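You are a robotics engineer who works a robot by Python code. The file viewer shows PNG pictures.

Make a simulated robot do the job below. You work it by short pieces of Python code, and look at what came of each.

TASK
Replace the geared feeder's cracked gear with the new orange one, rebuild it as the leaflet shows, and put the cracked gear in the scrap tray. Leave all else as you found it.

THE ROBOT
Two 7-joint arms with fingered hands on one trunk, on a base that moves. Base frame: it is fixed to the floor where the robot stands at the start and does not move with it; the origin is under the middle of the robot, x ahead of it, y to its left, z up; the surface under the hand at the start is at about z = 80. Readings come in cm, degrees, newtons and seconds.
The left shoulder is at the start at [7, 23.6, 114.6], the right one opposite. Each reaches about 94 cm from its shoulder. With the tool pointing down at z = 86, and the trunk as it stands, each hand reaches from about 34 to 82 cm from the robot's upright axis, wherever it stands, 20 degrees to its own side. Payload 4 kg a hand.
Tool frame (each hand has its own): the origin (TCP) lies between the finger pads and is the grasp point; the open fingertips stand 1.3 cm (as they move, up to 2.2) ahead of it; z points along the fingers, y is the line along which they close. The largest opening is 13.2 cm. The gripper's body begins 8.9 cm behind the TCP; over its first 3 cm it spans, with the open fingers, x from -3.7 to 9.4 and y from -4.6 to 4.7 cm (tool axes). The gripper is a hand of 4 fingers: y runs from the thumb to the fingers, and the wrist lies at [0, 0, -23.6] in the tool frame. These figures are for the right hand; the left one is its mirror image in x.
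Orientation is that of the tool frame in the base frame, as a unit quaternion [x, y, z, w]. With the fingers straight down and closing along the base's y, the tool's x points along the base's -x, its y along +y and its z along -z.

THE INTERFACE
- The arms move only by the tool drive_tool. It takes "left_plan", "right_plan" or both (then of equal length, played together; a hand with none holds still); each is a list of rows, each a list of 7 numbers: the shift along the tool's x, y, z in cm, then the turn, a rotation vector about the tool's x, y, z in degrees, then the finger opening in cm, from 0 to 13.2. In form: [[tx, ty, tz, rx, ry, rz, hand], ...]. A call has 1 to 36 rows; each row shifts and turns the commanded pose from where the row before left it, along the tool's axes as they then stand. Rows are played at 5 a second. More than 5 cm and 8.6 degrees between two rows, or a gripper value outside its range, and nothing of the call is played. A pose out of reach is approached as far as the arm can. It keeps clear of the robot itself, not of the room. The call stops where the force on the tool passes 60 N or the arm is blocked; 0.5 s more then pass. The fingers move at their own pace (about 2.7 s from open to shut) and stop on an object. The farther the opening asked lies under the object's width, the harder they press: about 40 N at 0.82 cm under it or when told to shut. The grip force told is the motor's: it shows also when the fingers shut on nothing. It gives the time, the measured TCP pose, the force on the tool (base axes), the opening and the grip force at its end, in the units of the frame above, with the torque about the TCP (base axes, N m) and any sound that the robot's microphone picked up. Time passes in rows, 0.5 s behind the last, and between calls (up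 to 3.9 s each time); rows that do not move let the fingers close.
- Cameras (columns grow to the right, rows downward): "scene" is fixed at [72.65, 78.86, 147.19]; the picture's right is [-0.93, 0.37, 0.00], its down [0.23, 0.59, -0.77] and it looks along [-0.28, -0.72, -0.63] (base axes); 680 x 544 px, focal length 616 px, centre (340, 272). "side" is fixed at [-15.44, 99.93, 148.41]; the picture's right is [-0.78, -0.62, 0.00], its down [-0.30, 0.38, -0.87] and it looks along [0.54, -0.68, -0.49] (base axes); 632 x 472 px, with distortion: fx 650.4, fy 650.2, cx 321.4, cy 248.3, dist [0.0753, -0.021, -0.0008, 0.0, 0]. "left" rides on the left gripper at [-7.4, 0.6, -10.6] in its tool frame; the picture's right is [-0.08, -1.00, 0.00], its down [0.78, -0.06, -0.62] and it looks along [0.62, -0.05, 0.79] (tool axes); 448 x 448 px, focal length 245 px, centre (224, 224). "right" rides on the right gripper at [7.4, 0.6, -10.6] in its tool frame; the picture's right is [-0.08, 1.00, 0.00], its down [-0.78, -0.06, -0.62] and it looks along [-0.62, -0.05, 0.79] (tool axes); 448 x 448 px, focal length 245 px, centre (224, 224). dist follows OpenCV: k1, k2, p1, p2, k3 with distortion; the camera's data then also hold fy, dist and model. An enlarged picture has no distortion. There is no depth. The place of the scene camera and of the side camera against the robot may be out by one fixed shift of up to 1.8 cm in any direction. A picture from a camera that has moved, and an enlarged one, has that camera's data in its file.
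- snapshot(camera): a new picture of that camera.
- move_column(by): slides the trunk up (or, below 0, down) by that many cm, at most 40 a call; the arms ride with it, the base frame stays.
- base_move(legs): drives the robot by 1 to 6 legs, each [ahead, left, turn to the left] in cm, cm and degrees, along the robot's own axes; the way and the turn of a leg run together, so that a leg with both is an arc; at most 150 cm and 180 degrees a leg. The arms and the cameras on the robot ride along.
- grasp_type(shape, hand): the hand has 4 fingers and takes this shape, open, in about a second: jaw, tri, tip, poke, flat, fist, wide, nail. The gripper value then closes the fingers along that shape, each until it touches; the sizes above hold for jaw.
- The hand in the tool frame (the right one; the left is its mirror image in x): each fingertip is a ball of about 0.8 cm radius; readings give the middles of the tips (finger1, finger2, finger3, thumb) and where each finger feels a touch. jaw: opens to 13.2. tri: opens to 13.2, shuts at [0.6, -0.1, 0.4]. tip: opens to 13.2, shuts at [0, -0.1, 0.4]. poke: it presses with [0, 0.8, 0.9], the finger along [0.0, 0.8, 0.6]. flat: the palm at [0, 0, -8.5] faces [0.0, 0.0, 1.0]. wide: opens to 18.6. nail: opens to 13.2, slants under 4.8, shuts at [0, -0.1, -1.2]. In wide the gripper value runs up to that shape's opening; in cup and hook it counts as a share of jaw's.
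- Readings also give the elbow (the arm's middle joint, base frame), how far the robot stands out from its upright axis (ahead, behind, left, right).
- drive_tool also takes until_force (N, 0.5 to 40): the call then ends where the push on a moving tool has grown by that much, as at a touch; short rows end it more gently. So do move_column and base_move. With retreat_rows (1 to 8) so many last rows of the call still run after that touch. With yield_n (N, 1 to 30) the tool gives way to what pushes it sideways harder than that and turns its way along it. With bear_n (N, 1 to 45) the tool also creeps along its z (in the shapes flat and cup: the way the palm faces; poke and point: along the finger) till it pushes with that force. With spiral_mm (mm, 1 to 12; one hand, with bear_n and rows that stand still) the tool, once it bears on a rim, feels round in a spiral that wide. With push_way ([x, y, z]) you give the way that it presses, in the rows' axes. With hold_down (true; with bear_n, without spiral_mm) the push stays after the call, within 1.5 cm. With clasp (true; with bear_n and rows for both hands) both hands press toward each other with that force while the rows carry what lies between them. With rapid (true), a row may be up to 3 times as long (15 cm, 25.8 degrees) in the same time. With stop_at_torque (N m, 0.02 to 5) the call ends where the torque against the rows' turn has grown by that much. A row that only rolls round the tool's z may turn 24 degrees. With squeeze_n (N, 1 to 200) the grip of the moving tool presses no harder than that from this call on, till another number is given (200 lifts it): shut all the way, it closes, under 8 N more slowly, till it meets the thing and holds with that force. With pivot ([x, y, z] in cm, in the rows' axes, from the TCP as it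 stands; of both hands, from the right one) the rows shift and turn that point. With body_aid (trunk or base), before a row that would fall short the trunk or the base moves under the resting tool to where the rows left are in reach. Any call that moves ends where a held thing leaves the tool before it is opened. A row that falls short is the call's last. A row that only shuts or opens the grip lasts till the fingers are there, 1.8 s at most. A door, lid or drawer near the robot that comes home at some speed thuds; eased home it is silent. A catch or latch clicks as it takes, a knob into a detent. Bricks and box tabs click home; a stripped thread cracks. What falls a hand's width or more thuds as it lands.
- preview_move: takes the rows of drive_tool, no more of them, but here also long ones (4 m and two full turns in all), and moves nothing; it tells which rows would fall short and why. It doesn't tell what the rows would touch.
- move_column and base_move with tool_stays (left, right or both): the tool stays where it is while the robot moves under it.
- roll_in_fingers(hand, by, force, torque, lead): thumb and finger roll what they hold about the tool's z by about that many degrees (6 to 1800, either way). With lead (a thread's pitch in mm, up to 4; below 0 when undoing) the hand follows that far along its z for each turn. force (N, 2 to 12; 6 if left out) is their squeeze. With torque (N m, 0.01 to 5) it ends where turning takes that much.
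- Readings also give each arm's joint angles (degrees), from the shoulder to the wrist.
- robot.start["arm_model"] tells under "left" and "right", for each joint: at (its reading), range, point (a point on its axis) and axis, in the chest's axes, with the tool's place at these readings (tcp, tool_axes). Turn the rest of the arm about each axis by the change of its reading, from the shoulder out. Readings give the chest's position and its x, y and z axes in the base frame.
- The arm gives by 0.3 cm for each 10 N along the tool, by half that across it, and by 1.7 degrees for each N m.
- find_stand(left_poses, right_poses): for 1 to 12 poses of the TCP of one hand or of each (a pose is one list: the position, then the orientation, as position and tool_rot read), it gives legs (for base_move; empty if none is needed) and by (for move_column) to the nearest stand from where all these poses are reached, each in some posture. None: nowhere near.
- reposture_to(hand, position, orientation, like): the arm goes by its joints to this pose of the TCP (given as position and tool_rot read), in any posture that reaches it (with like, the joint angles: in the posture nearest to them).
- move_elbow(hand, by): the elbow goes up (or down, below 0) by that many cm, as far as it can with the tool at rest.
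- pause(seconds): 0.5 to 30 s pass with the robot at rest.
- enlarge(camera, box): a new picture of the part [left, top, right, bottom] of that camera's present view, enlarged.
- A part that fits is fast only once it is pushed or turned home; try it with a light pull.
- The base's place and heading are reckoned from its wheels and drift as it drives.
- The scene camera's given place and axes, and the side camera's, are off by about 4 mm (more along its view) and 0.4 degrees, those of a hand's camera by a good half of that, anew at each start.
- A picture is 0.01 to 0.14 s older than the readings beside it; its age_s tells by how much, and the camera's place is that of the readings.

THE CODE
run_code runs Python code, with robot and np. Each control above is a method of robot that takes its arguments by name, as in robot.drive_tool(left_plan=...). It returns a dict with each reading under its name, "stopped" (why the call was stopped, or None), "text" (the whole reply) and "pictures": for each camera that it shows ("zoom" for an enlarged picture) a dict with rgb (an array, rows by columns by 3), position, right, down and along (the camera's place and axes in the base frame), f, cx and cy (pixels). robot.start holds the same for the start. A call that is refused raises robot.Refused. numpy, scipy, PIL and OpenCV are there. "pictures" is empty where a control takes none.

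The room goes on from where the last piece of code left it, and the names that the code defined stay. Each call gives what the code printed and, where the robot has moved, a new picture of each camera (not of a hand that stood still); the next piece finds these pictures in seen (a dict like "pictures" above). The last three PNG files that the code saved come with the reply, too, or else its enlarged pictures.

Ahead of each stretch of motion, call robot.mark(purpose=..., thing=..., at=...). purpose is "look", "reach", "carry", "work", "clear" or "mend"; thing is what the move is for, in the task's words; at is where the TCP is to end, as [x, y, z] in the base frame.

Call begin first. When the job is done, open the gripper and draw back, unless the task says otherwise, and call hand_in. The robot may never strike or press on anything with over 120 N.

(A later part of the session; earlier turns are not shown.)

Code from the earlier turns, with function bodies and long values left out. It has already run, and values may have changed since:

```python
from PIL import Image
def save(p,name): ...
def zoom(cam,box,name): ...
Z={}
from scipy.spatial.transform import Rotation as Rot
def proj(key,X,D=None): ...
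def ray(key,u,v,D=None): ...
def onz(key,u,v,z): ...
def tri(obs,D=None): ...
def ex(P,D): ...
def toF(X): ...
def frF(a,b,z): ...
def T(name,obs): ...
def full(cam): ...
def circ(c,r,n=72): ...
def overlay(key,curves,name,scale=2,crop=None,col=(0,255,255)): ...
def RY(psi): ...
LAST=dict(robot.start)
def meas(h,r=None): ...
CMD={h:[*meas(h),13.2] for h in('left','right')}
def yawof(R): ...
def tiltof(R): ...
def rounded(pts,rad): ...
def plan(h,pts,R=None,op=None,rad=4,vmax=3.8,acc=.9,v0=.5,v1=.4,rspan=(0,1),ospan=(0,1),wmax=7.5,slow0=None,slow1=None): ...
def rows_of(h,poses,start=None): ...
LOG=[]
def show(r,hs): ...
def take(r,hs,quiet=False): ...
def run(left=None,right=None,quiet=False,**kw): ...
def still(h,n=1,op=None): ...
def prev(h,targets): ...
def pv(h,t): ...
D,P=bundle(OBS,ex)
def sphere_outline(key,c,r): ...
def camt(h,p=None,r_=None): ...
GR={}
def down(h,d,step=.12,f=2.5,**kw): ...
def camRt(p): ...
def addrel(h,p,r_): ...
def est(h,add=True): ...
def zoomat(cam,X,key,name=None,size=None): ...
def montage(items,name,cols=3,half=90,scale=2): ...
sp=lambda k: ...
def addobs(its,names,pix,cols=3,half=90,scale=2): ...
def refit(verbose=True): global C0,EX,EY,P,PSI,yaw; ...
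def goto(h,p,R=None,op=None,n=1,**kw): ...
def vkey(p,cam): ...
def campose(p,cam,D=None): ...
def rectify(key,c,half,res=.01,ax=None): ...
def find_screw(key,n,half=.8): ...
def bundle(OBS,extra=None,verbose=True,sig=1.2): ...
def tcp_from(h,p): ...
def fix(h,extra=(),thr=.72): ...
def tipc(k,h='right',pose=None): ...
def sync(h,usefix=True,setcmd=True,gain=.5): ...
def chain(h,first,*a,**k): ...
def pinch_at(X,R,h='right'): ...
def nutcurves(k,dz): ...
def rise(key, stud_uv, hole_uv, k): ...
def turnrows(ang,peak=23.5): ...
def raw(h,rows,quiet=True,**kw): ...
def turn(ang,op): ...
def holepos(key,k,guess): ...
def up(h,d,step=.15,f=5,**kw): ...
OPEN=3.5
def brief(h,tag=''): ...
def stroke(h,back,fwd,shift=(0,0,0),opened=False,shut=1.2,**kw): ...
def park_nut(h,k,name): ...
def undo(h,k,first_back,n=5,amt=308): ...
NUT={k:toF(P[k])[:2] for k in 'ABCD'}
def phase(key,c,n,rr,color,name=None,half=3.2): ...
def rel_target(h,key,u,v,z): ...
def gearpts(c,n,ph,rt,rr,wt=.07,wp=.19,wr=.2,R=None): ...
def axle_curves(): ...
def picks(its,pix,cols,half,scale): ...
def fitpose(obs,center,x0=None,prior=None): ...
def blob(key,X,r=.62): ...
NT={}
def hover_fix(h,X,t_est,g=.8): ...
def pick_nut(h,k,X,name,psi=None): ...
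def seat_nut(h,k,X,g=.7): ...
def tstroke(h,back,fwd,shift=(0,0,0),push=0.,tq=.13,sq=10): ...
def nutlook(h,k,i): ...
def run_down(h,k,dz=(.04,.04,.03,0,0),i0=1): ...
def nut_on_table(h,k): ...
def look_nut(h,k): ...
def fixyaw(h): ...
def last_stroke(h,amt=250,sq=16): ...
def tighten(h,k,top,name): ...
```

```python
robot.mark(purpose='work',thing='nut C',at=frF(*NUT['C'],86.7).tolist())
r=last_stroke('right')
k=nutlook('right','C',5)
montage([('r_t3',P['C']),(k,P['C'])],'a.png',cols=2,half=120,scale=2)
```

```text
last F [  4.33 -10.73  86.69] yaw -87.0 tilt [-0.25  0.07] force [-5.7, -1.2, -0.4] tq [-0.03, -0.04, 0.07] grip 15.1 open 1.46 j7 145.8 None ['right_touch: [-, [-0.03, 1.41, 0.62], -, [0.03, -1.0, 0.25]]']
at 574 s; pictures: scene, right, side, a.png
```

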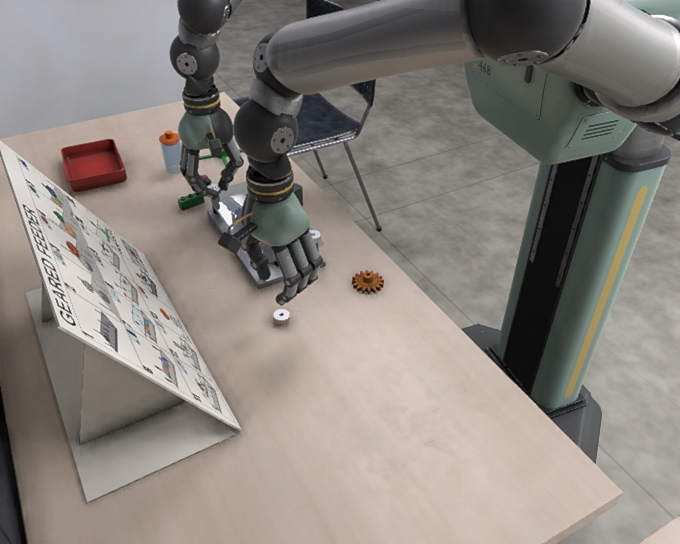

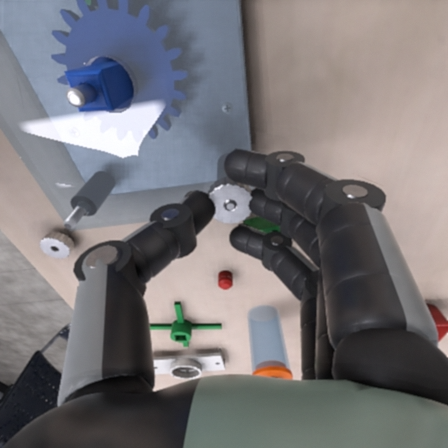

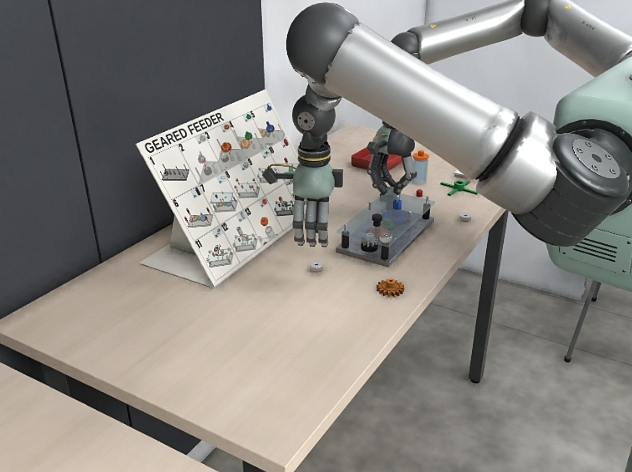

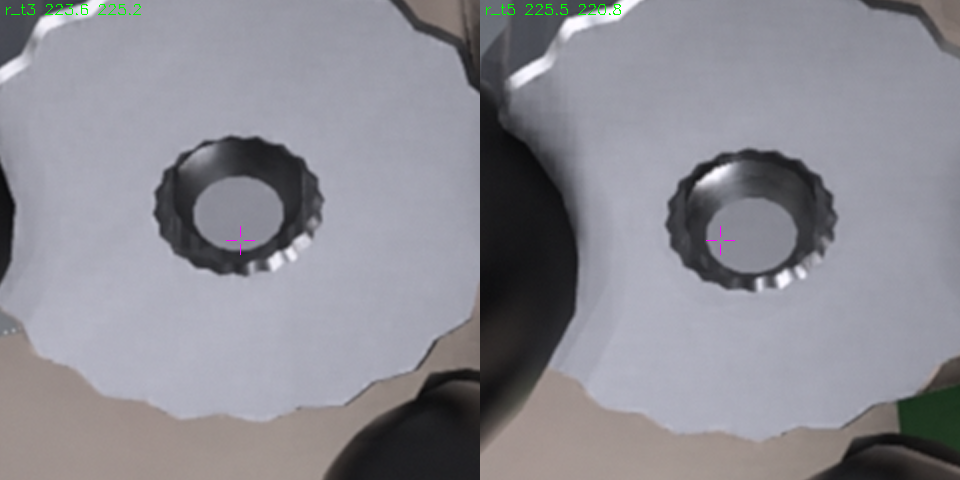

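```python
its=[('r_t3',P['C']),('r_t5',P['C'])]
s=picks(its,[(238.5,213.5),(751.5,235)],2,120,2); hh=picks(its,[(238.5,205.5),(751.5,220.5)],2,120,2)
for (k,a),(_,b) in zip(s,hh): print(k,rise(k,a,b,'C'))
print([k for k in Z if k.startswith('l_t')])
for L in LOG[-8:]: print(L.get('time'),L.get('right_ft_torque'),L.get('right_contact_force'),L.get('stopped'))
ks=[k for k in Z if k.startswith('l_t')]
montage([(k,P['A']) for k in ks][-3:],'a.png',cols=3,half=100,scale=2)
```

```text
r_t3 -0.062028649111900536
r_t5 -0.11465084748871764
['l_t0', 'l_t1', 'l_t2', 'l_t3', 'l_t4', 'l_t5']
None [-0.02, 0.0, 0.0] [0.5, 0.0, 0.1] None
None [-0.03, 0.08, 0.0] [0.0, 0.1, 1.9] stopped in row 14 (right hand): the force on the tool changed by as much as was asked; the commanded pose now lies on the row's line, as far along as the tool got
None [-0.02, 0.02, 0.03] [-2.6, 0.0, 0.7] None
None [0.04, -0.05, 0.03] [-3.1, 1.3, 0.3] None
None [0.01, 0.01, 0.04] [-4.7, 2.1, -0.5] None
None [0.01, 0.0, 0.01] [-4.6, 1.6, -0.6] None
None [-0.07, 0.02, 0.01] [2.4, 2.9, -0.7] None
None [-0.03, -0.04, 0.07] [-5.7, -1.2, -0.4] None
at 574 s; pictures: a.png
```

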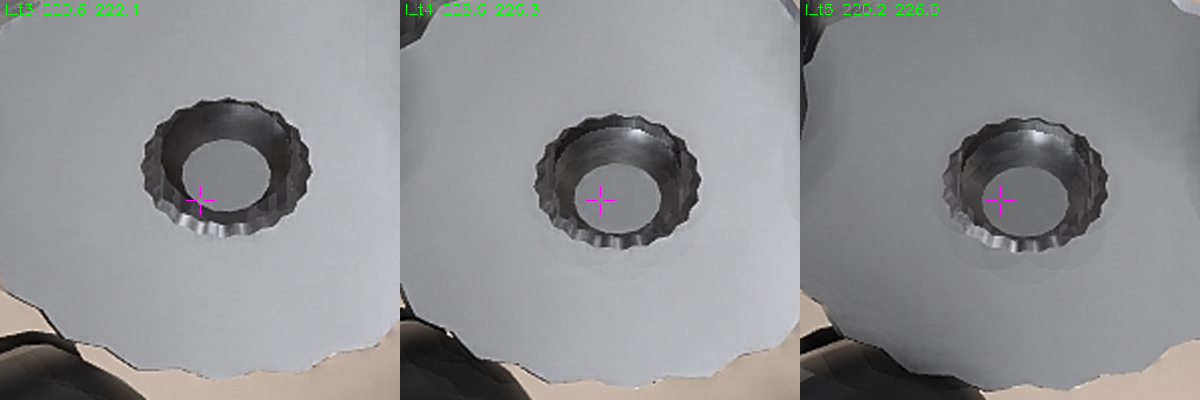

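```python
r=last_stroke('right',amt=150)
k=nutlook('right','C',6)
montage([('r_t5',P['C']),(k,P['C'])],'a.png',cols=2,half=120,scale=2)
```

```text
t 582.7 stopped: stopped in row 8 (right hand): the torque grew by the amount asked; the commanded pose is now the measured one
  right pos [ 58.54 -19.5   86.64] F [  4.42 -11.29  86.64] yaw -79.1 tilt [0.31 0.19] | cmd err [-0.13 -0.65 -0.17] | force [-1.3, -5.0, 0.1] tq [0.0, -0.03, 0.09] open 1.38 grip 10.0
    tips [[2.24, 1.11, 0.43], [-0.06, 1.86, 0.7], [-2.28, 1.05, 0.37], [0.01, -1.57, 0.33]] joints [110.6, 29.2, -117.1, 89.1, -73.3, 17.9, 137.5]
    > right_touch: [-, [0.06, 1.28, 0.63], -, [0.21, -1.04, 0.27]]
    > right joints allow a turn about the tool's z of: [40.0, -320.0]
    > stopped in row 8 (right hand): the torque grew by the amount asked; the commanded pose is now the measured one
last F [  4.42 -11.29  86.64] yaw -79.1 tilt [0.31 0.19] force [-1.3, -5.0, 0.1] tq [0.0, -0.03, 0.09] grip 10.0 open 1.38 j7 137.5 stopped in row 8 (right hand): the torque grew by the amount asked; the commanded pose is now the measured one ['right_touch: [-, [0.06, 1.28, 0.63], -, [0.21, -1.04, 0.27]]']
at 583 s; pictures: scene, right, side, a.png
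```

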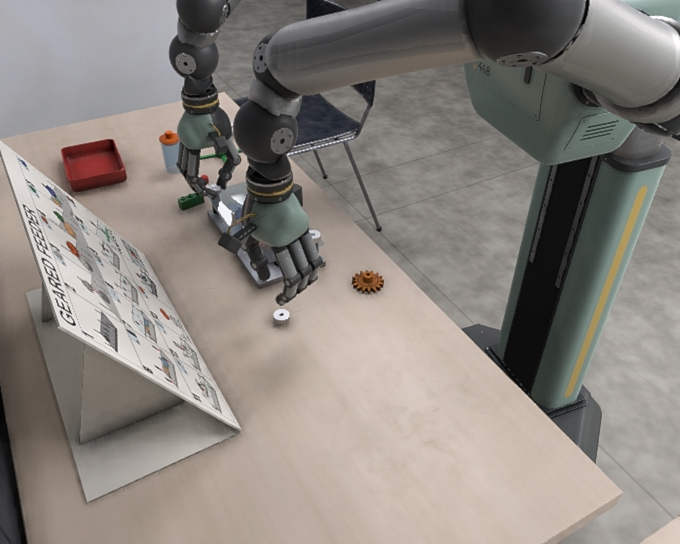

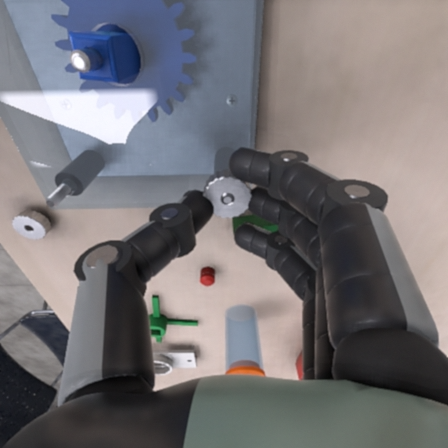

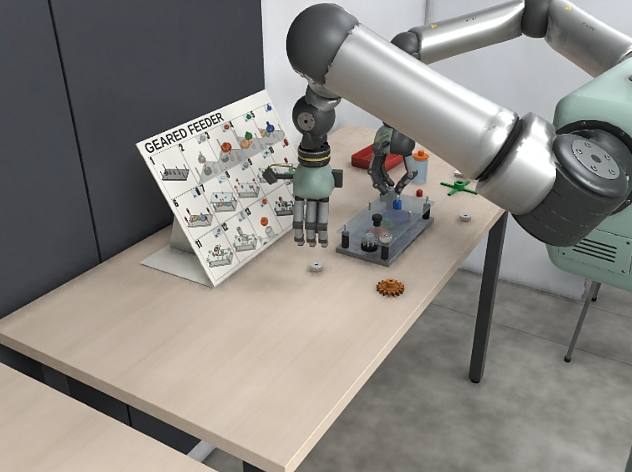

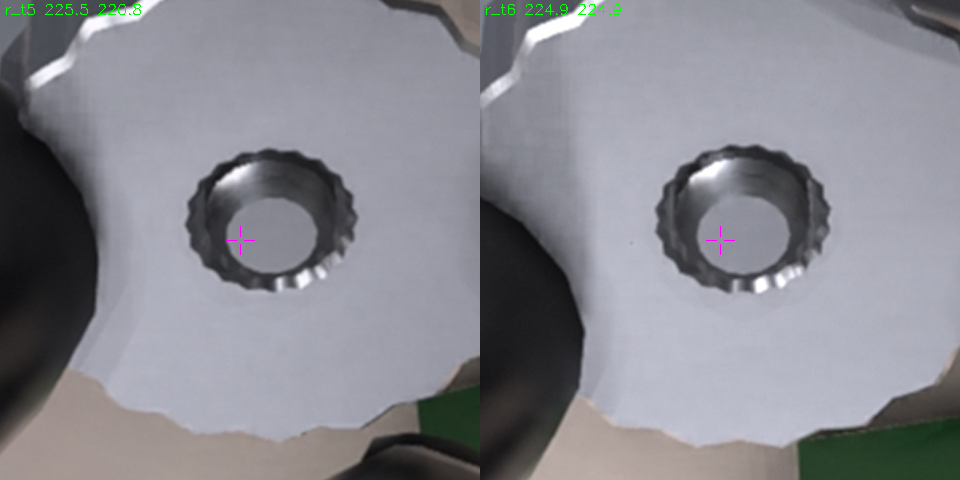

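```python
t,R=sync('right'); tl,Rl=sync('left')
CMD['right'][1]=RY(yawof(CMD['right'][1])); CMD['left'][1]=RY(30)
robot.mark(purpose='reach',thing='nuts B and D',at=np.r_[NT['B'][:2],83.2].tolist())
c,Rr,_=CMD['right']
first=[[c.copy(),Rr,OPEN+.2]]
Dh=np.r_[NT['D'][:2],83.3]-.15*RY(60)[:,1]
pr=chain('right',first,'right'[:0] or [np.r_[c[:2],90.2],np.r_[Dh[:2],90.2],Dh],RY(60),op=3.7,rad=[2.5,4],vmax=2.6,acc=.6,v0=.3,v1=.3,rspan=(.08,.92),wmax=8)
Bh=np.r_[NT['B'][:2],83.2]-.12*RY(30)[:,1]
pl=plan('left',[Bh],RY(30),op=3.7,vmax=1.2,v0=.3,v1=.3)
pl=still('left',len(pr)-len(pl))+pl
print(len(pr),len(pl))
r=run(left=pl,right=pr,quiet=True); brief('left'); brief('right')
sync('left',setcmd=False); X,tc=nut_on_table('left','B'); print(toF(CMD['left'][0]))
```

```text
fix right ['scNR', 'scFR'] [-0.09 -0.05 -0.03 -0.03  0.04  0.03] cost 1.4
    est right [ 58.66 -19.49  86.59] F [  4.54 -11.29  86.59] yaw -79.24 tilt [0.05 0.09] vs cmd [-0.01 -0.63 -0.22] vs read [ 0.12  0.01 -0.05]
    fix left ['scFL'] [ 0.03 -0.03  0.02 -0.03 -0.02  0.03] cost 0.4
    est left [56.09 12.41 88.34] F [ 6.15 20.67 88.34] yaw 30.06 tilt [-0.14  0.03] vs cmd [ 0.23  0.52 -0.16] vs read [-0.03 -0.04  0.  ]
23 23
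 F [ 5.85 19.94 83.11] yaw 29.9 tilt [-0.22 -0.06] force [-0.6, 0.1, 0.6] tq [0.05, 0.0, 0.01] grip 0.1 open 3.77 j7 -75.6 None []
 F [-12.04 -16.49  83.15] yaw 60.0 tilt [0.3  0.17] force [-0.5, 0.6, 0.0] tq [0.04, 0.02, 0.0] grip 0.0 open 3.68 j7 9.4 None []
    est left [55.94 11.6  83.15] F [ 5.89 19.88 83.15] yaw 30.05 tilt [-0.07 -0.06] vs cmd [ 0.02 -0.19 -0.05] vs read [ 0.05 -0.05  0.04]
nut [ 5.96 20.16 81.22] before [ 5.85 20.18 81.22] camera tcp [ 5.93 19.82 83.2 ]
[ 5.89 20.07 83.2 ]
at 590 s; pictures: scene, right, left, side, a.png
```

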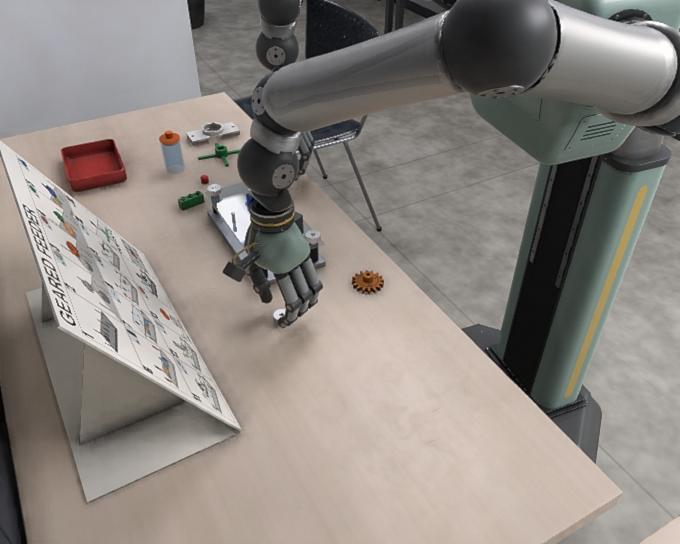

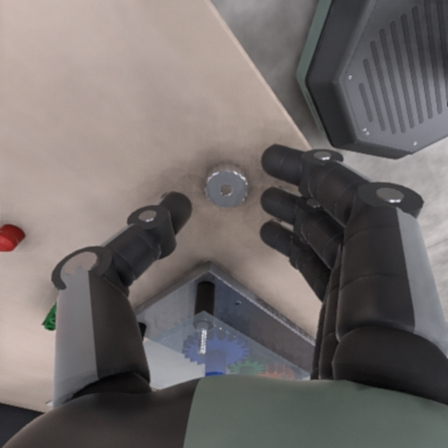

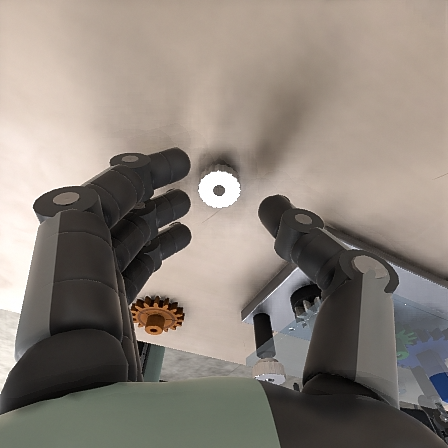

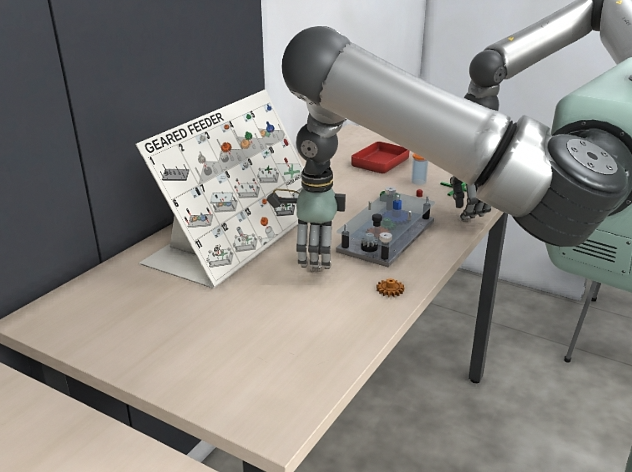

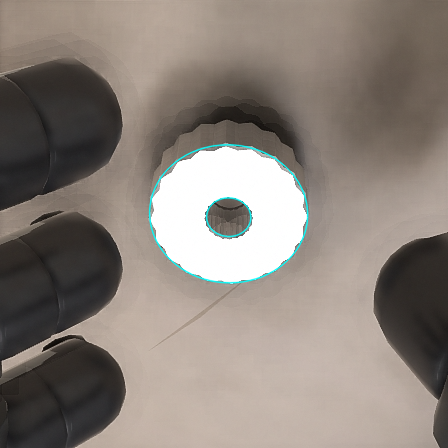

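```python
robot.mark(purpose='reach',thing='nut B',at=np.r_[X[:2],81.5].tolist())
hover_fix('left',X,tc,.7)
X=pick_nut('left','B',X-.12*CMD['left'][1][:,1],'nut B',psi=80)
```

```text
at nut F [ 5.93 20.05 81.4 ] yaw 29.9 tilt [-0.22 -0.06] force [-0.4, -0.1, 0.1] tq [0.01, 0.01, 0.0] grip 0.0 open 3.49 j7 -76.9 None []
shut F [ 5.92 20.01 81.41] yaw 29.9 tilt [-0.22 -0.06] force [-0.4, -0.2, 0.4] tq [-0.01, 0.02, -0.03] grip 7.6 open 1.95 j7 -76.9 None ['left_touch: [-, [-0.15, 1.49, 0.6], -, [-0.08, -1.0, 0.3]]']
over stud F [ 4.69 10.69 88.62] yaw 80.3 tilt [0. 0.] force [-0.1, -0.1, -0.3] tq [-0.01, -0.02, -0.02] grip 8.1 open 1.53 j7 -23.4 None ['left_touch: [-, [-0.08, 1.48, 0.57], -, [-0.02, -0.96, 0.43]]']
    fix left ['scNR', 'scFR'] [-0.12  0.04  0.02  0.01  0.03 -0.17] cost 4.8
    est left [55.86  2.35 88.62] F [ 4.61 10.73 88.62] yaw 80.07 tilt [-0.04 -0.07] vs cmd [-0.14  0.04  0.07] vs read [-0.08  0.02 -0.  ]
nut top [ 4.42 10.94 88.45] stud [ 4.61 10.71 86.57] in tool [-0.15  0.25  0.17]
at 597 s; pictures: scene, left, side, a.png, b.png, c.png
```

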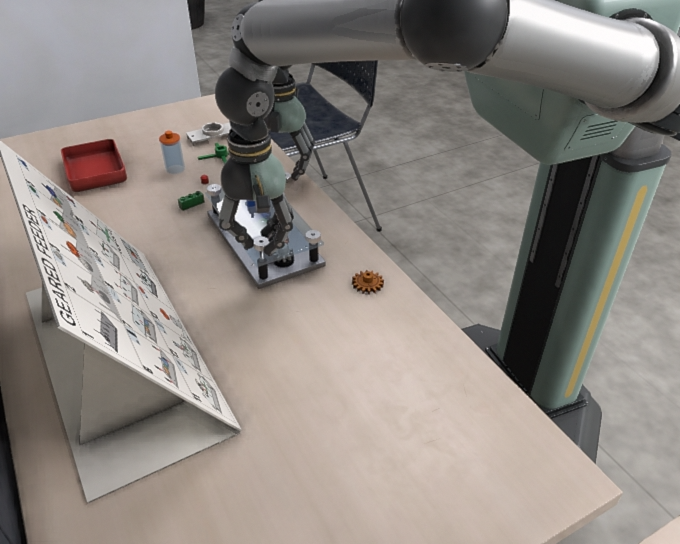

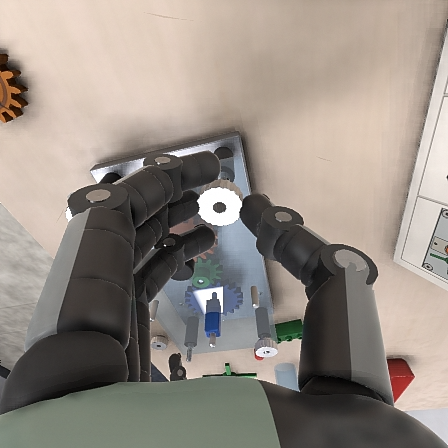

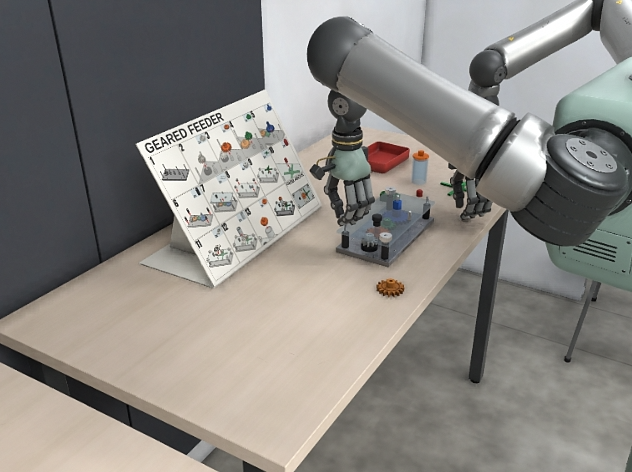

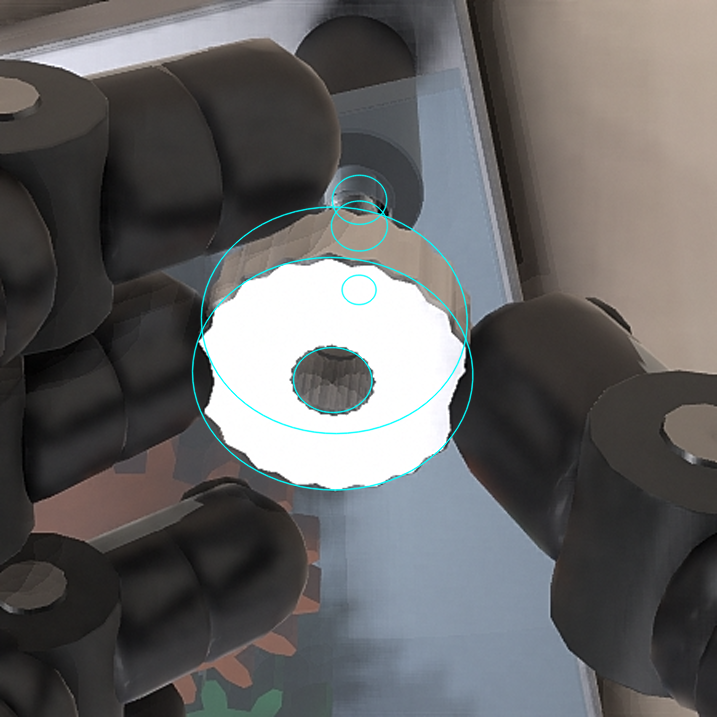

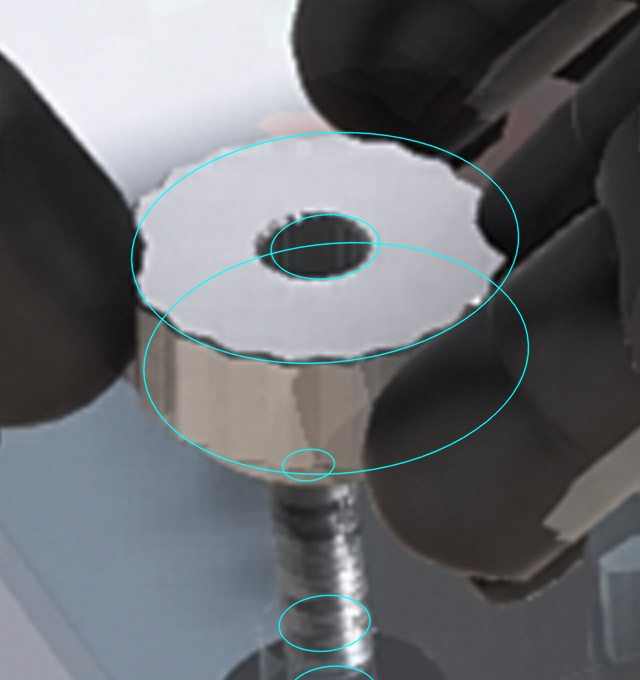

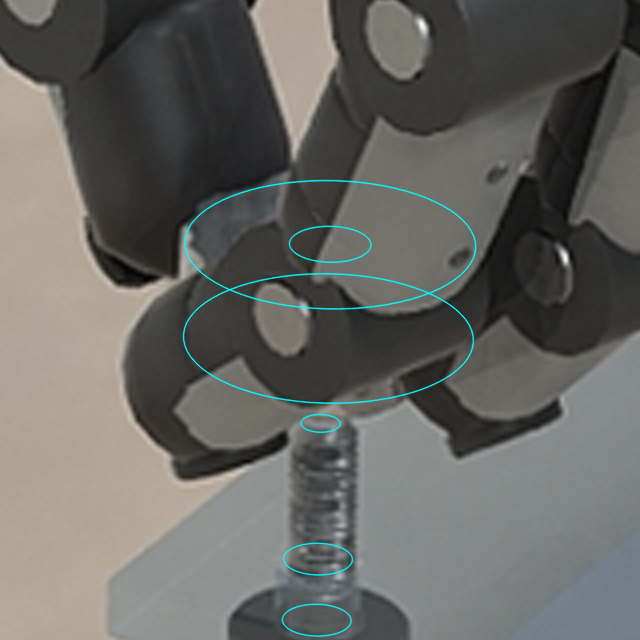

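```python
X=T('nutB',[('l_nut',333/1.6,380/1.6),('s_nut',260+315/4,210+245/4)])
X=np.r_[(X[:2]+frF(4.45,10.92,88.45)[:2])/2,88.43]; print(toF(X))
X=seat_nut('left','B',X,.8)
```

```text
nutB [ 4.46 10.95 88.48] [55.68  2.56 88.48] [array([2.3, 0.6]), array([1.3, 0.1])]
[ 4.45 10.94 88.43]
    fix left ['scNR'] [-0.02  0.05 -0.06  0.09 -0.01 -0.04] cost 1.3
    est left [56.13  2.17 87.05] F [ 4.86 10.51 87.05] yaw 80.13 tilt [-0.22  0.06] vs cmd [-0.02  0.02  0.38] vs read [-0.    0.01 -0.01]
seat F [ 4.85 10.5  87.06] yaw 80.0 tilt [-0.16  0.01] force [1.2, -0.8, -0.6] tq [0.0, 0.05, 0.01] grip 7.5 open 1.49 j7 -23.5 stopped in row 14 (left hand): the force on the tool changed by as much as was asked; the commanded pose now lies on the row's line, as far along as the tool got ['left_touch: [-, [-0.11, 1.55, 0.71], -, [-0.08, -0.84, 0.32]]']
    fix left ['scNR', 'scFR'] [-0.02  0.05 -0.06  0.09 -0.01 -0.04] cost 1.2
    est left [56.13  2.19 87.05] F [ 4.86 10.53 87.05] yaw 80.13 tilt [-0.22  0.06] vs cmd [-0.    0.01 -0.  ] vs read [-0.    0.03 -0.01]
nut top [ 4.61 10.73 86.88] stud [ 4.61 10.71 86.57] in tool [-0.12  0.29  0.17]
at 600 s; pictures: scene, left, side, a.png, b.png, c.png
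```

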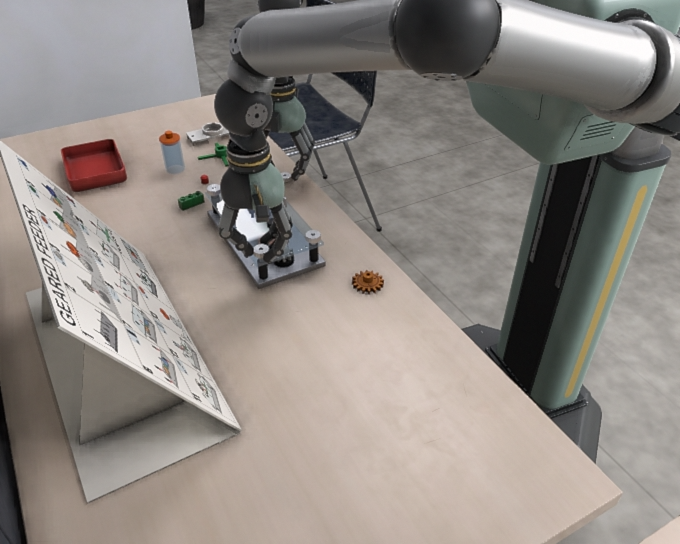

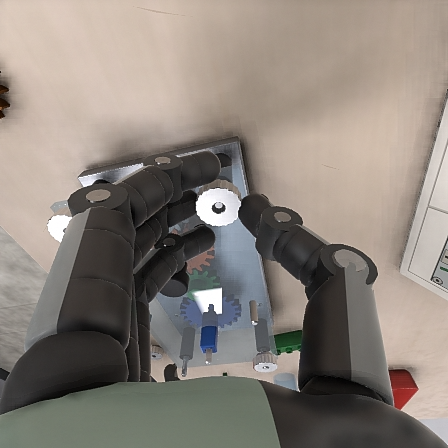

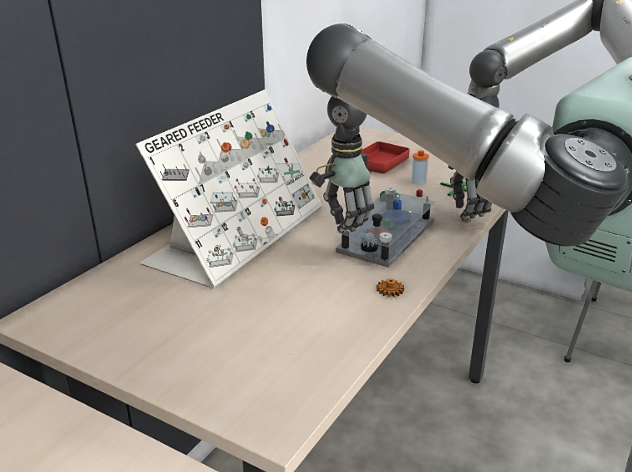

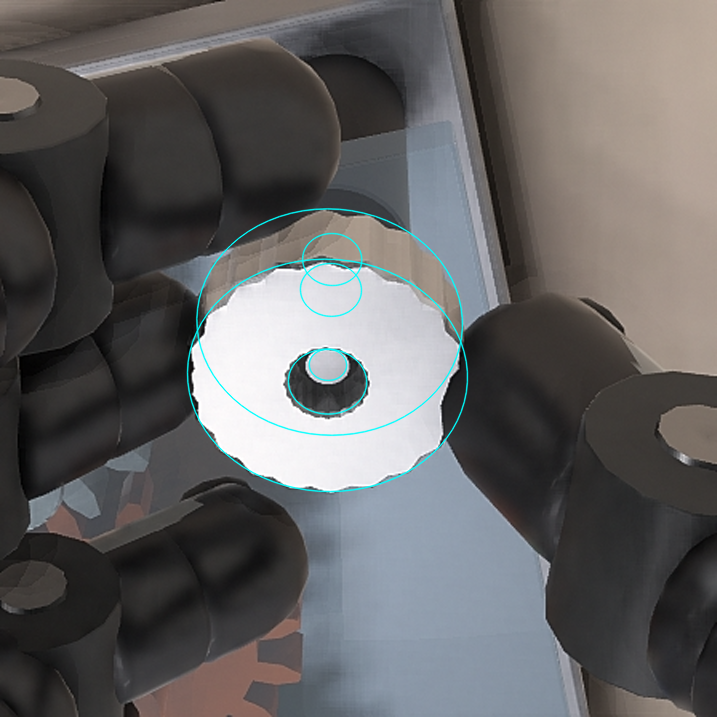

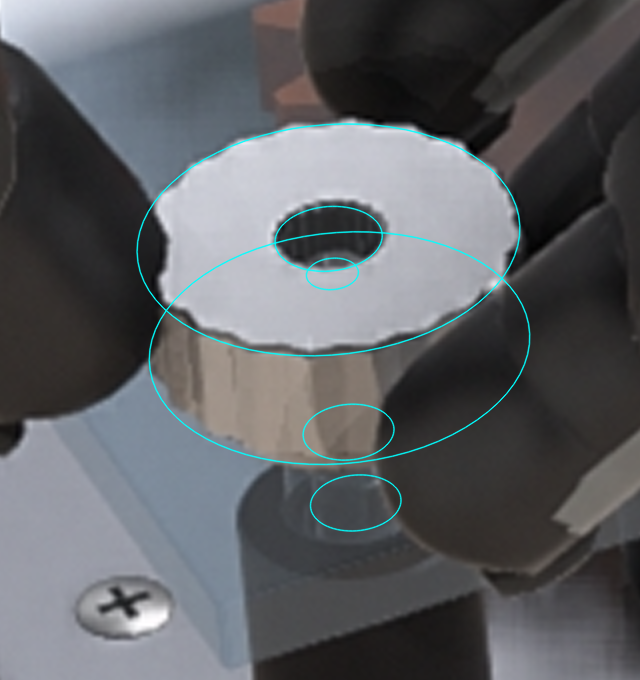

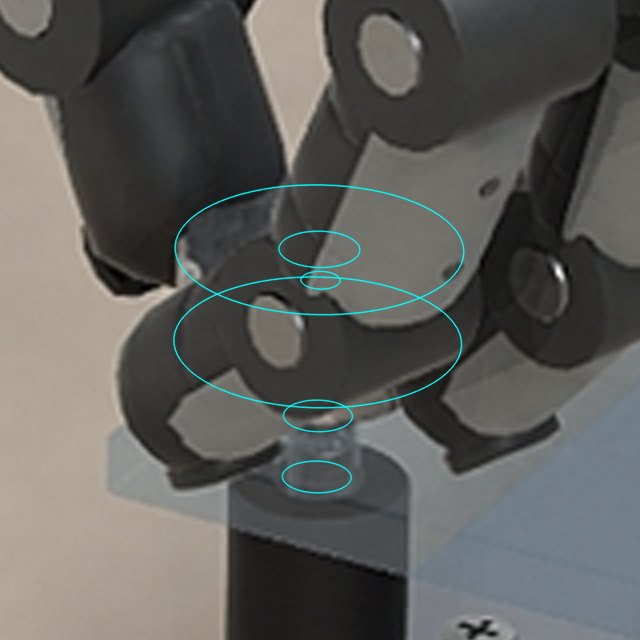

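```python
r=tighten('left','B',251,'nut B')
```

```text
0 F [ 4.47 10.63 86.96] yaw -57.1 tilt [-0.1   0.05] force [-3.7, -1.4, 0.2] tq [-0.01, -0.01, 0.07] grip 8.9 open 1.97 j7 -150.7 None ['left_touch: [-, [-0.04, 1.34, 0.56], -, [-0.03, -1.18, 0.32]]']
1 F [ 4.37 10.56 86.89] yaw -57.1 tilt [-0.2   0.11] force [-3.8, -1.1, -0.3] tq [0.07, -0.02, 0.05] grip 11.9 open 1.69 j7 -150.4 None ['left_touch: [-, [0.03, 1.37, 0.6], -, [0.04, -1.11, 0.31]]']
2 F [ 4.33 10.75 86.76] yaw -57.2 tilt [-0.16 -0.05] force [-2.7, 0.3, 0.4] tq [0.03, -0.02, 0.01] grip 11.8 open 1.78 j7 -149.8 None ['left_touch: [-, [0.02, 1.42, 0.49], -, [-0.01, -1.07, 0.24]]']
3 F [ 4.34 10.73 86.8 ] yaw -57.2 tilt [-0.1   0.05] force [-2.3, -0.6, -0.2] tq [0.02, -0.02, 0.01] grip 11.6 open 1.84 j7 -149.3 None ['left_touch: [-, [0.08, 1.34, 0.48], -, [0.03, -1.09, 0.36]]']
at 637 s; pictures: scene, left, side, a.png
```

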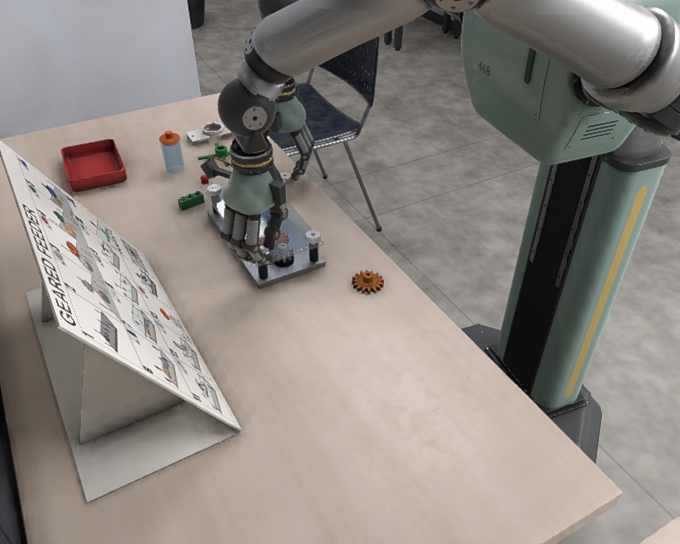

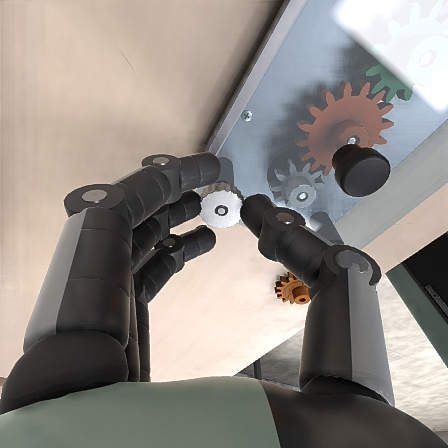

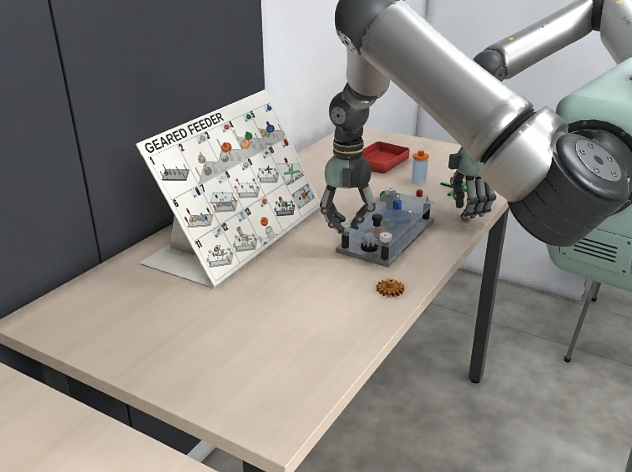

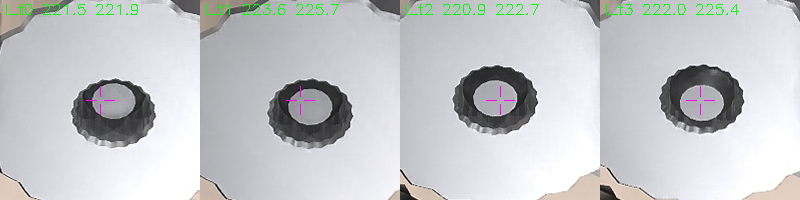

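```python
def last_stroke(h,amt=250,sq=16,tq=.11):
    r=raw(h,[[0,0,0,0,0,0,OPEN]]+turn(amt,OPEN)+[[0,0,0,0,0,0,1.2]],squeeze_n=sq)
    n=int(np.ceil((amt-22)/21)); st=[7,15]+[(amt-22)/n]*n
    r=raw(h,[[0,0,0,0,0,s,1.2] for s in st],stop_at_torque=tq,quiet=True)
    if r['stopped']: fixyaw(h)
    brief(h,'last'); return r
r=last_stroke('left',308)
k=nutlook('left','B',6)
montage([('l_t3',P['B']),(k,P['B'])],'a.png',cols=2,half=120,scale=2)
```

```text
t 647.7 stopped: stopped in row 16 (left hand): the torque grew by the amount asked; the commanded pose is now the measured one
  left pos [55.75  1.79 86.82] F [ 4.43 10.18 86.82] yaw -57.0 tilt [ 0.26 -0.01] | cmd err [-0.15 -0.53  0.01] | force [1.8, -3.8, 0.2] tq [-0.01, -0.03, 0.09] open 1.52 grip 16.4
    tips [[-2.25, 0.82, 0.2], [-0.06, 1.89, 0.57], [2.21, 0.81, 0.25], [-0.03, -1.57, 0.32]] joints [122.5, 1.3, -133.8, 89.7, -46.9, 32.1, -148.6]
    > left_touch: [-, [0.22, 1.38, 0.59], [1.64, 0.53, 0.32], [0.25, -0.84, 0.32]]
    > left joints allow a turn about the tool's z of: [30.0, -330.0]
    > stopped in row 16 (left hand): the torque grew by the amount asked; the commanded pose is now the measured one
last F [ 4.43 10.18 86.82] yaw -57.0 tilt [ 0.26 -0.01] force [1.8, -3.8, 0.2] tq [-0.01, -0.03, 0.09] grip 16.4 open 1.52 j7 -148.6 stopped in row 16 (left hand): the torque grew by the amount asked; the commanded pose is now the measured one ['left_touch: [-, [0.22, 1.38, 0.59], [1.64, 0.53, 0.32], [0.25, -0.84, 0.32]]']
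at 648 s; pictures: scene, left, side, a.png
```

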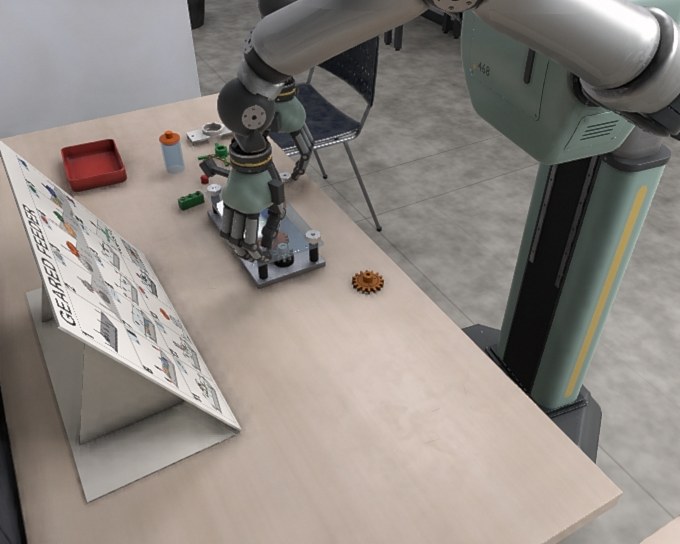

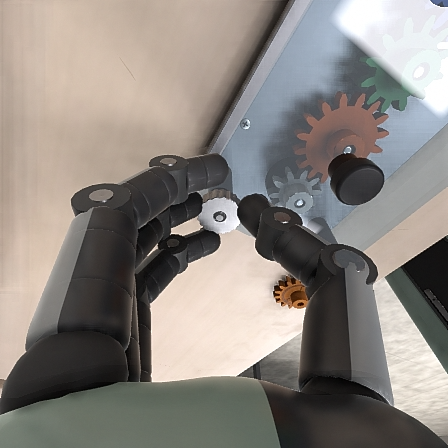

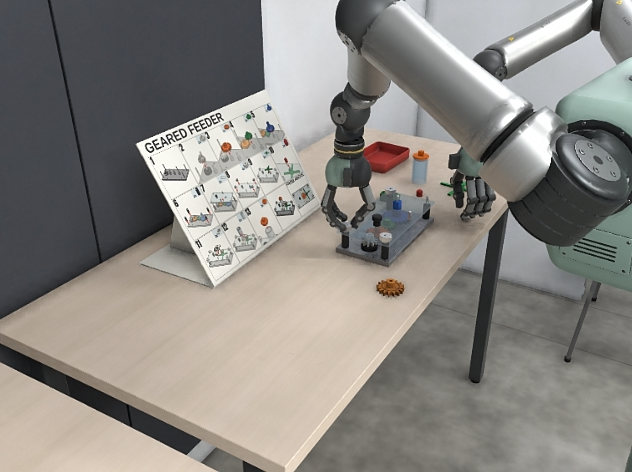

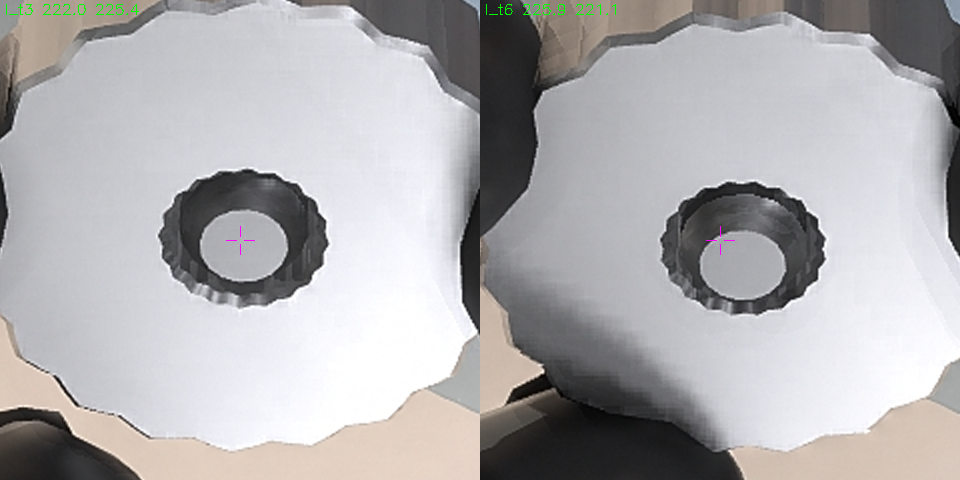

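```python
t,R=sync('left'); CMD['left'][1]=RY(yawof(CMD['left'][1]))
r=raw('left',[[0,0,0,0,0,s,1.2] for s in (3,5,5,5,4,2)],stop_at_torque=.08)
if r['stopped']: fixyaw('left')
brief('left')
k=nutlook('left','B',7)
a=rectify('l_t6',np.r_[P['B'][:2],86.47],1.5,.007); b=rectify('l_t7',np.r_[P['B'][:2],86.47],1.5,.007)
Image.fromarray(np.hstack([a,b])).save('a.png')
```

```text
est left [55.8   1.77 86.84] F [ 4.48 10.16 86.84] yaw -56.85 tilt [ 0.28 -0.09] vs cmd [-0.09 -0.54  0.03] vs read [ 0.05 -0.02  0.02]
t 649.0 stopped: stopped in row 4 (left hand): the torque grew by the amount asked; the commanded pose is now the measured one
  left pos [55.8   1.7  86.75] F [ 4.47 10.08 86.75] yaw -68.8 tilt [ 0.22 -0.29] | cmd err [-0.   -0.07 -0.09] | force [-1.0, -2.0, 0.5] tq [0.02, 0.0, 0.08] open 1.41 grip 11.8
    tips [[-2.25, 1.09, 0.31], [-0.06, 1.89, 0.57], [2.21, 0.81, 0.25], [0.02, -1.57, 0.38]] joints [123.6, 0.3, -135.7, 90.0, -44.1, 33.2, -158.9]
    > left_touch: [-, [0.24, 1.46, 0.6], [1.77, 0.58, 0.29], [0.21, -1.03, 0.33]]
    > left joints allow a turn about the tool's z of: [20.0, -350.0]
    > stopped in row 4 (left hand): the torque grew by the amount asked; the commanded pose is now the measured one
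 F [ 4.47 10.08 86.75] yaw -68.8 tilt [ 0.22 -0.29] force [-1.0, -2.0, 0.5] tq [0.02, 0.0, 0.08] grip 11.8 open 1.41 j7 -158.9 stopped in row 4 (left hand): the torque grew by the amount asked; the commanded pose is now the measured one ['left_touch: [-, [0.24, 1.46, 0.6], [1.77, 0.58, 0.29], [0.21, -1.03, 0.33]]']
at 649 s; pictures: scene, left, side, a.png
```

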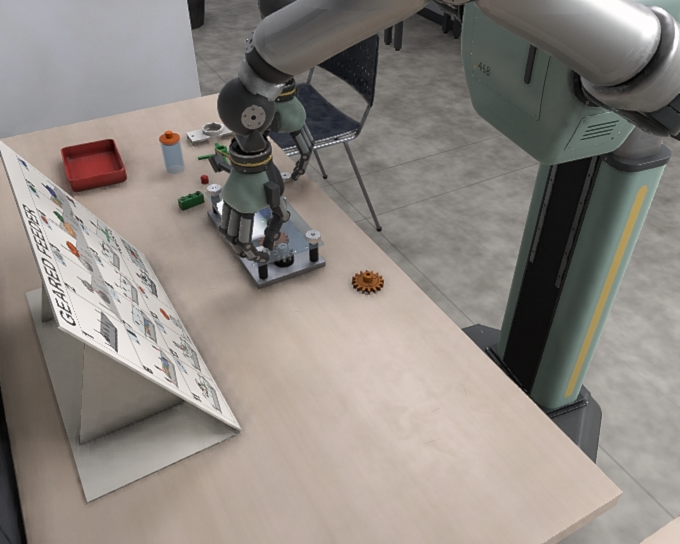

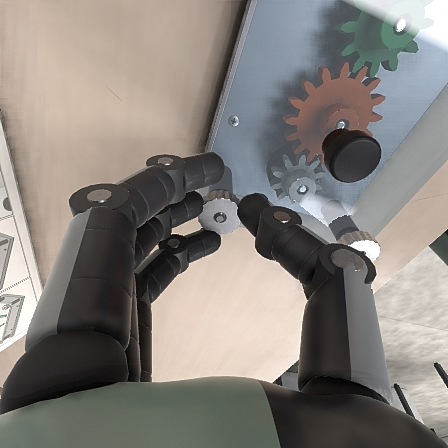

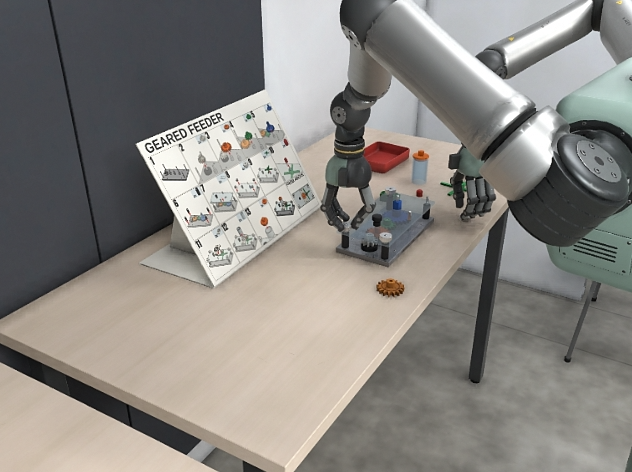

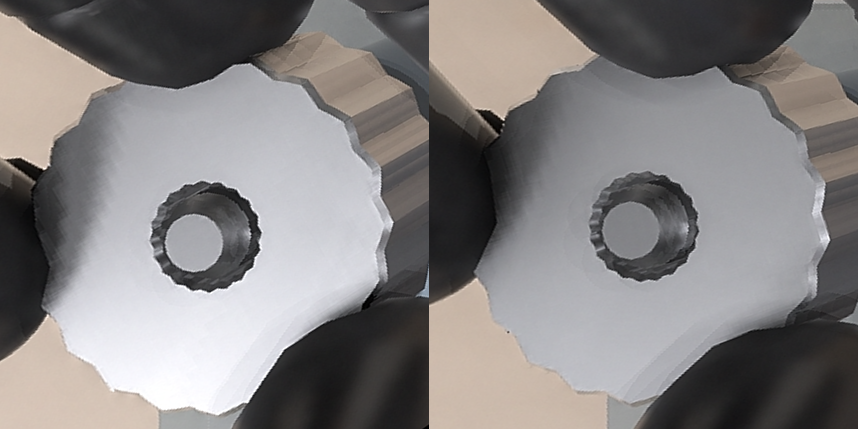

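```python
s=robot.start
print({k:s[k] for k in s if k.endswith('position') or k.endswith('tool_rot') or 'joint' in k})
print(yawof(Rot.from_quat(s['left_tool_rot']).as_matrix()))
t,R=sync('left'); CMD['left'][1]=RY(yawof(CMD['left'][1]))
sync('right',setcmd=False); X,tc=nut_on_table('right','D'); print(toF(CMD['right'][0]))
c=CMD['left'][0]
print(pv('left',[(c+[0,0,6],CMD['left'][1]),(np.array([48,32,98.]),RY(20))]))
```

```text
{'left_position': [44.36, 19.56, 101.18], 'left_tool_rot': [0.001, 1.0, -0.001, 0.0], 'left_joint angles': [131.9, 41.1, -108.7, 119.4, -83.7, 31.5, -105.2], 'right_position': [45.04, -17.81, 98.58], 'right_tool_rot': [0.0, 1.0, 0.0, -0.001], 'right_joint angles': [125.7, 39.2, -105.7, 118.6, -83.7, 27.4, 77.1], 'chest position': [0.41, 0.16, 114.51]}
-0.11459163542044565
    est left [55.81  1.69 86.77] F [ 4.48 10.08 86.77] yaw -68.77 tilt [ 0.17 -0.3 ] vs cmd [ 0.01 -0.08 -0.07] vs read [ 0.01 -0.01  0.02]
    fix right ['scNR', 'scFR'] [ 0.02 -0.   -0.   -0.   -0.02  0.  ] cost 0.2
    est right [ 42.98 -26.85  83.23] F [-11.97 -16.55  83.23] yaw 60.06 tilt [0.3  0.21] vs cmd [-0.17  0.18 -0.07] vs read [ 0.07 -0.11  0.02]
nut [-11.96 -16.48  81.22] before [-11.94 -16.66  81.22] camera tcp [-11.97 -16.55  83.23]
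[-11.82 -16.75  83.3 ]
every row is in reach
at 649 s; pictures: scene, side, a.png
```

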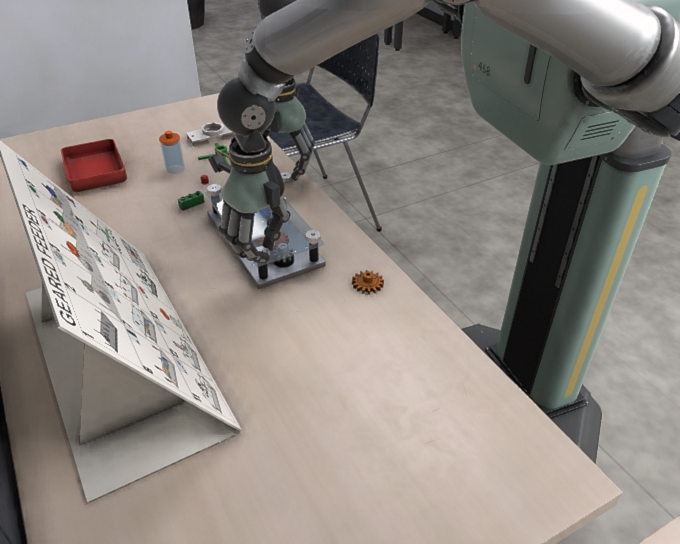

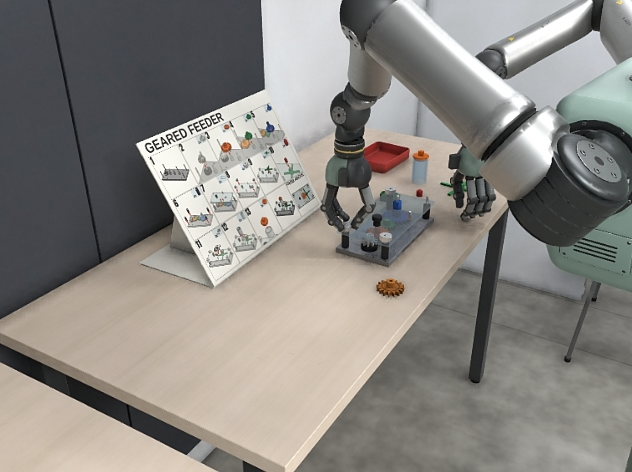

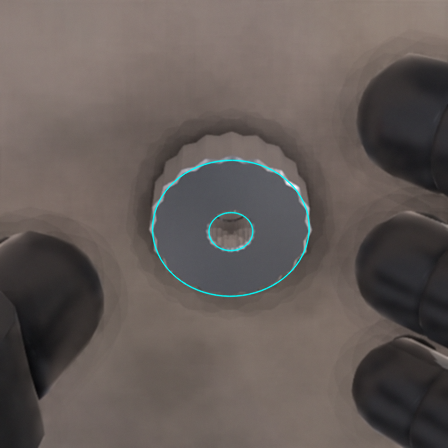

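```python
Image.fromarray(np.hstack([np.pad(np.asarray(robot.start['pictures']['side']['rgb']).astype(np.uint8),((0,72),(0,0),(0,0))),np.asarray(robot.start['pictures']['scene']['rgb']).astype(np.uint8)])).save('a.png')
```

```text
at 649 s; pictures: a.png
```

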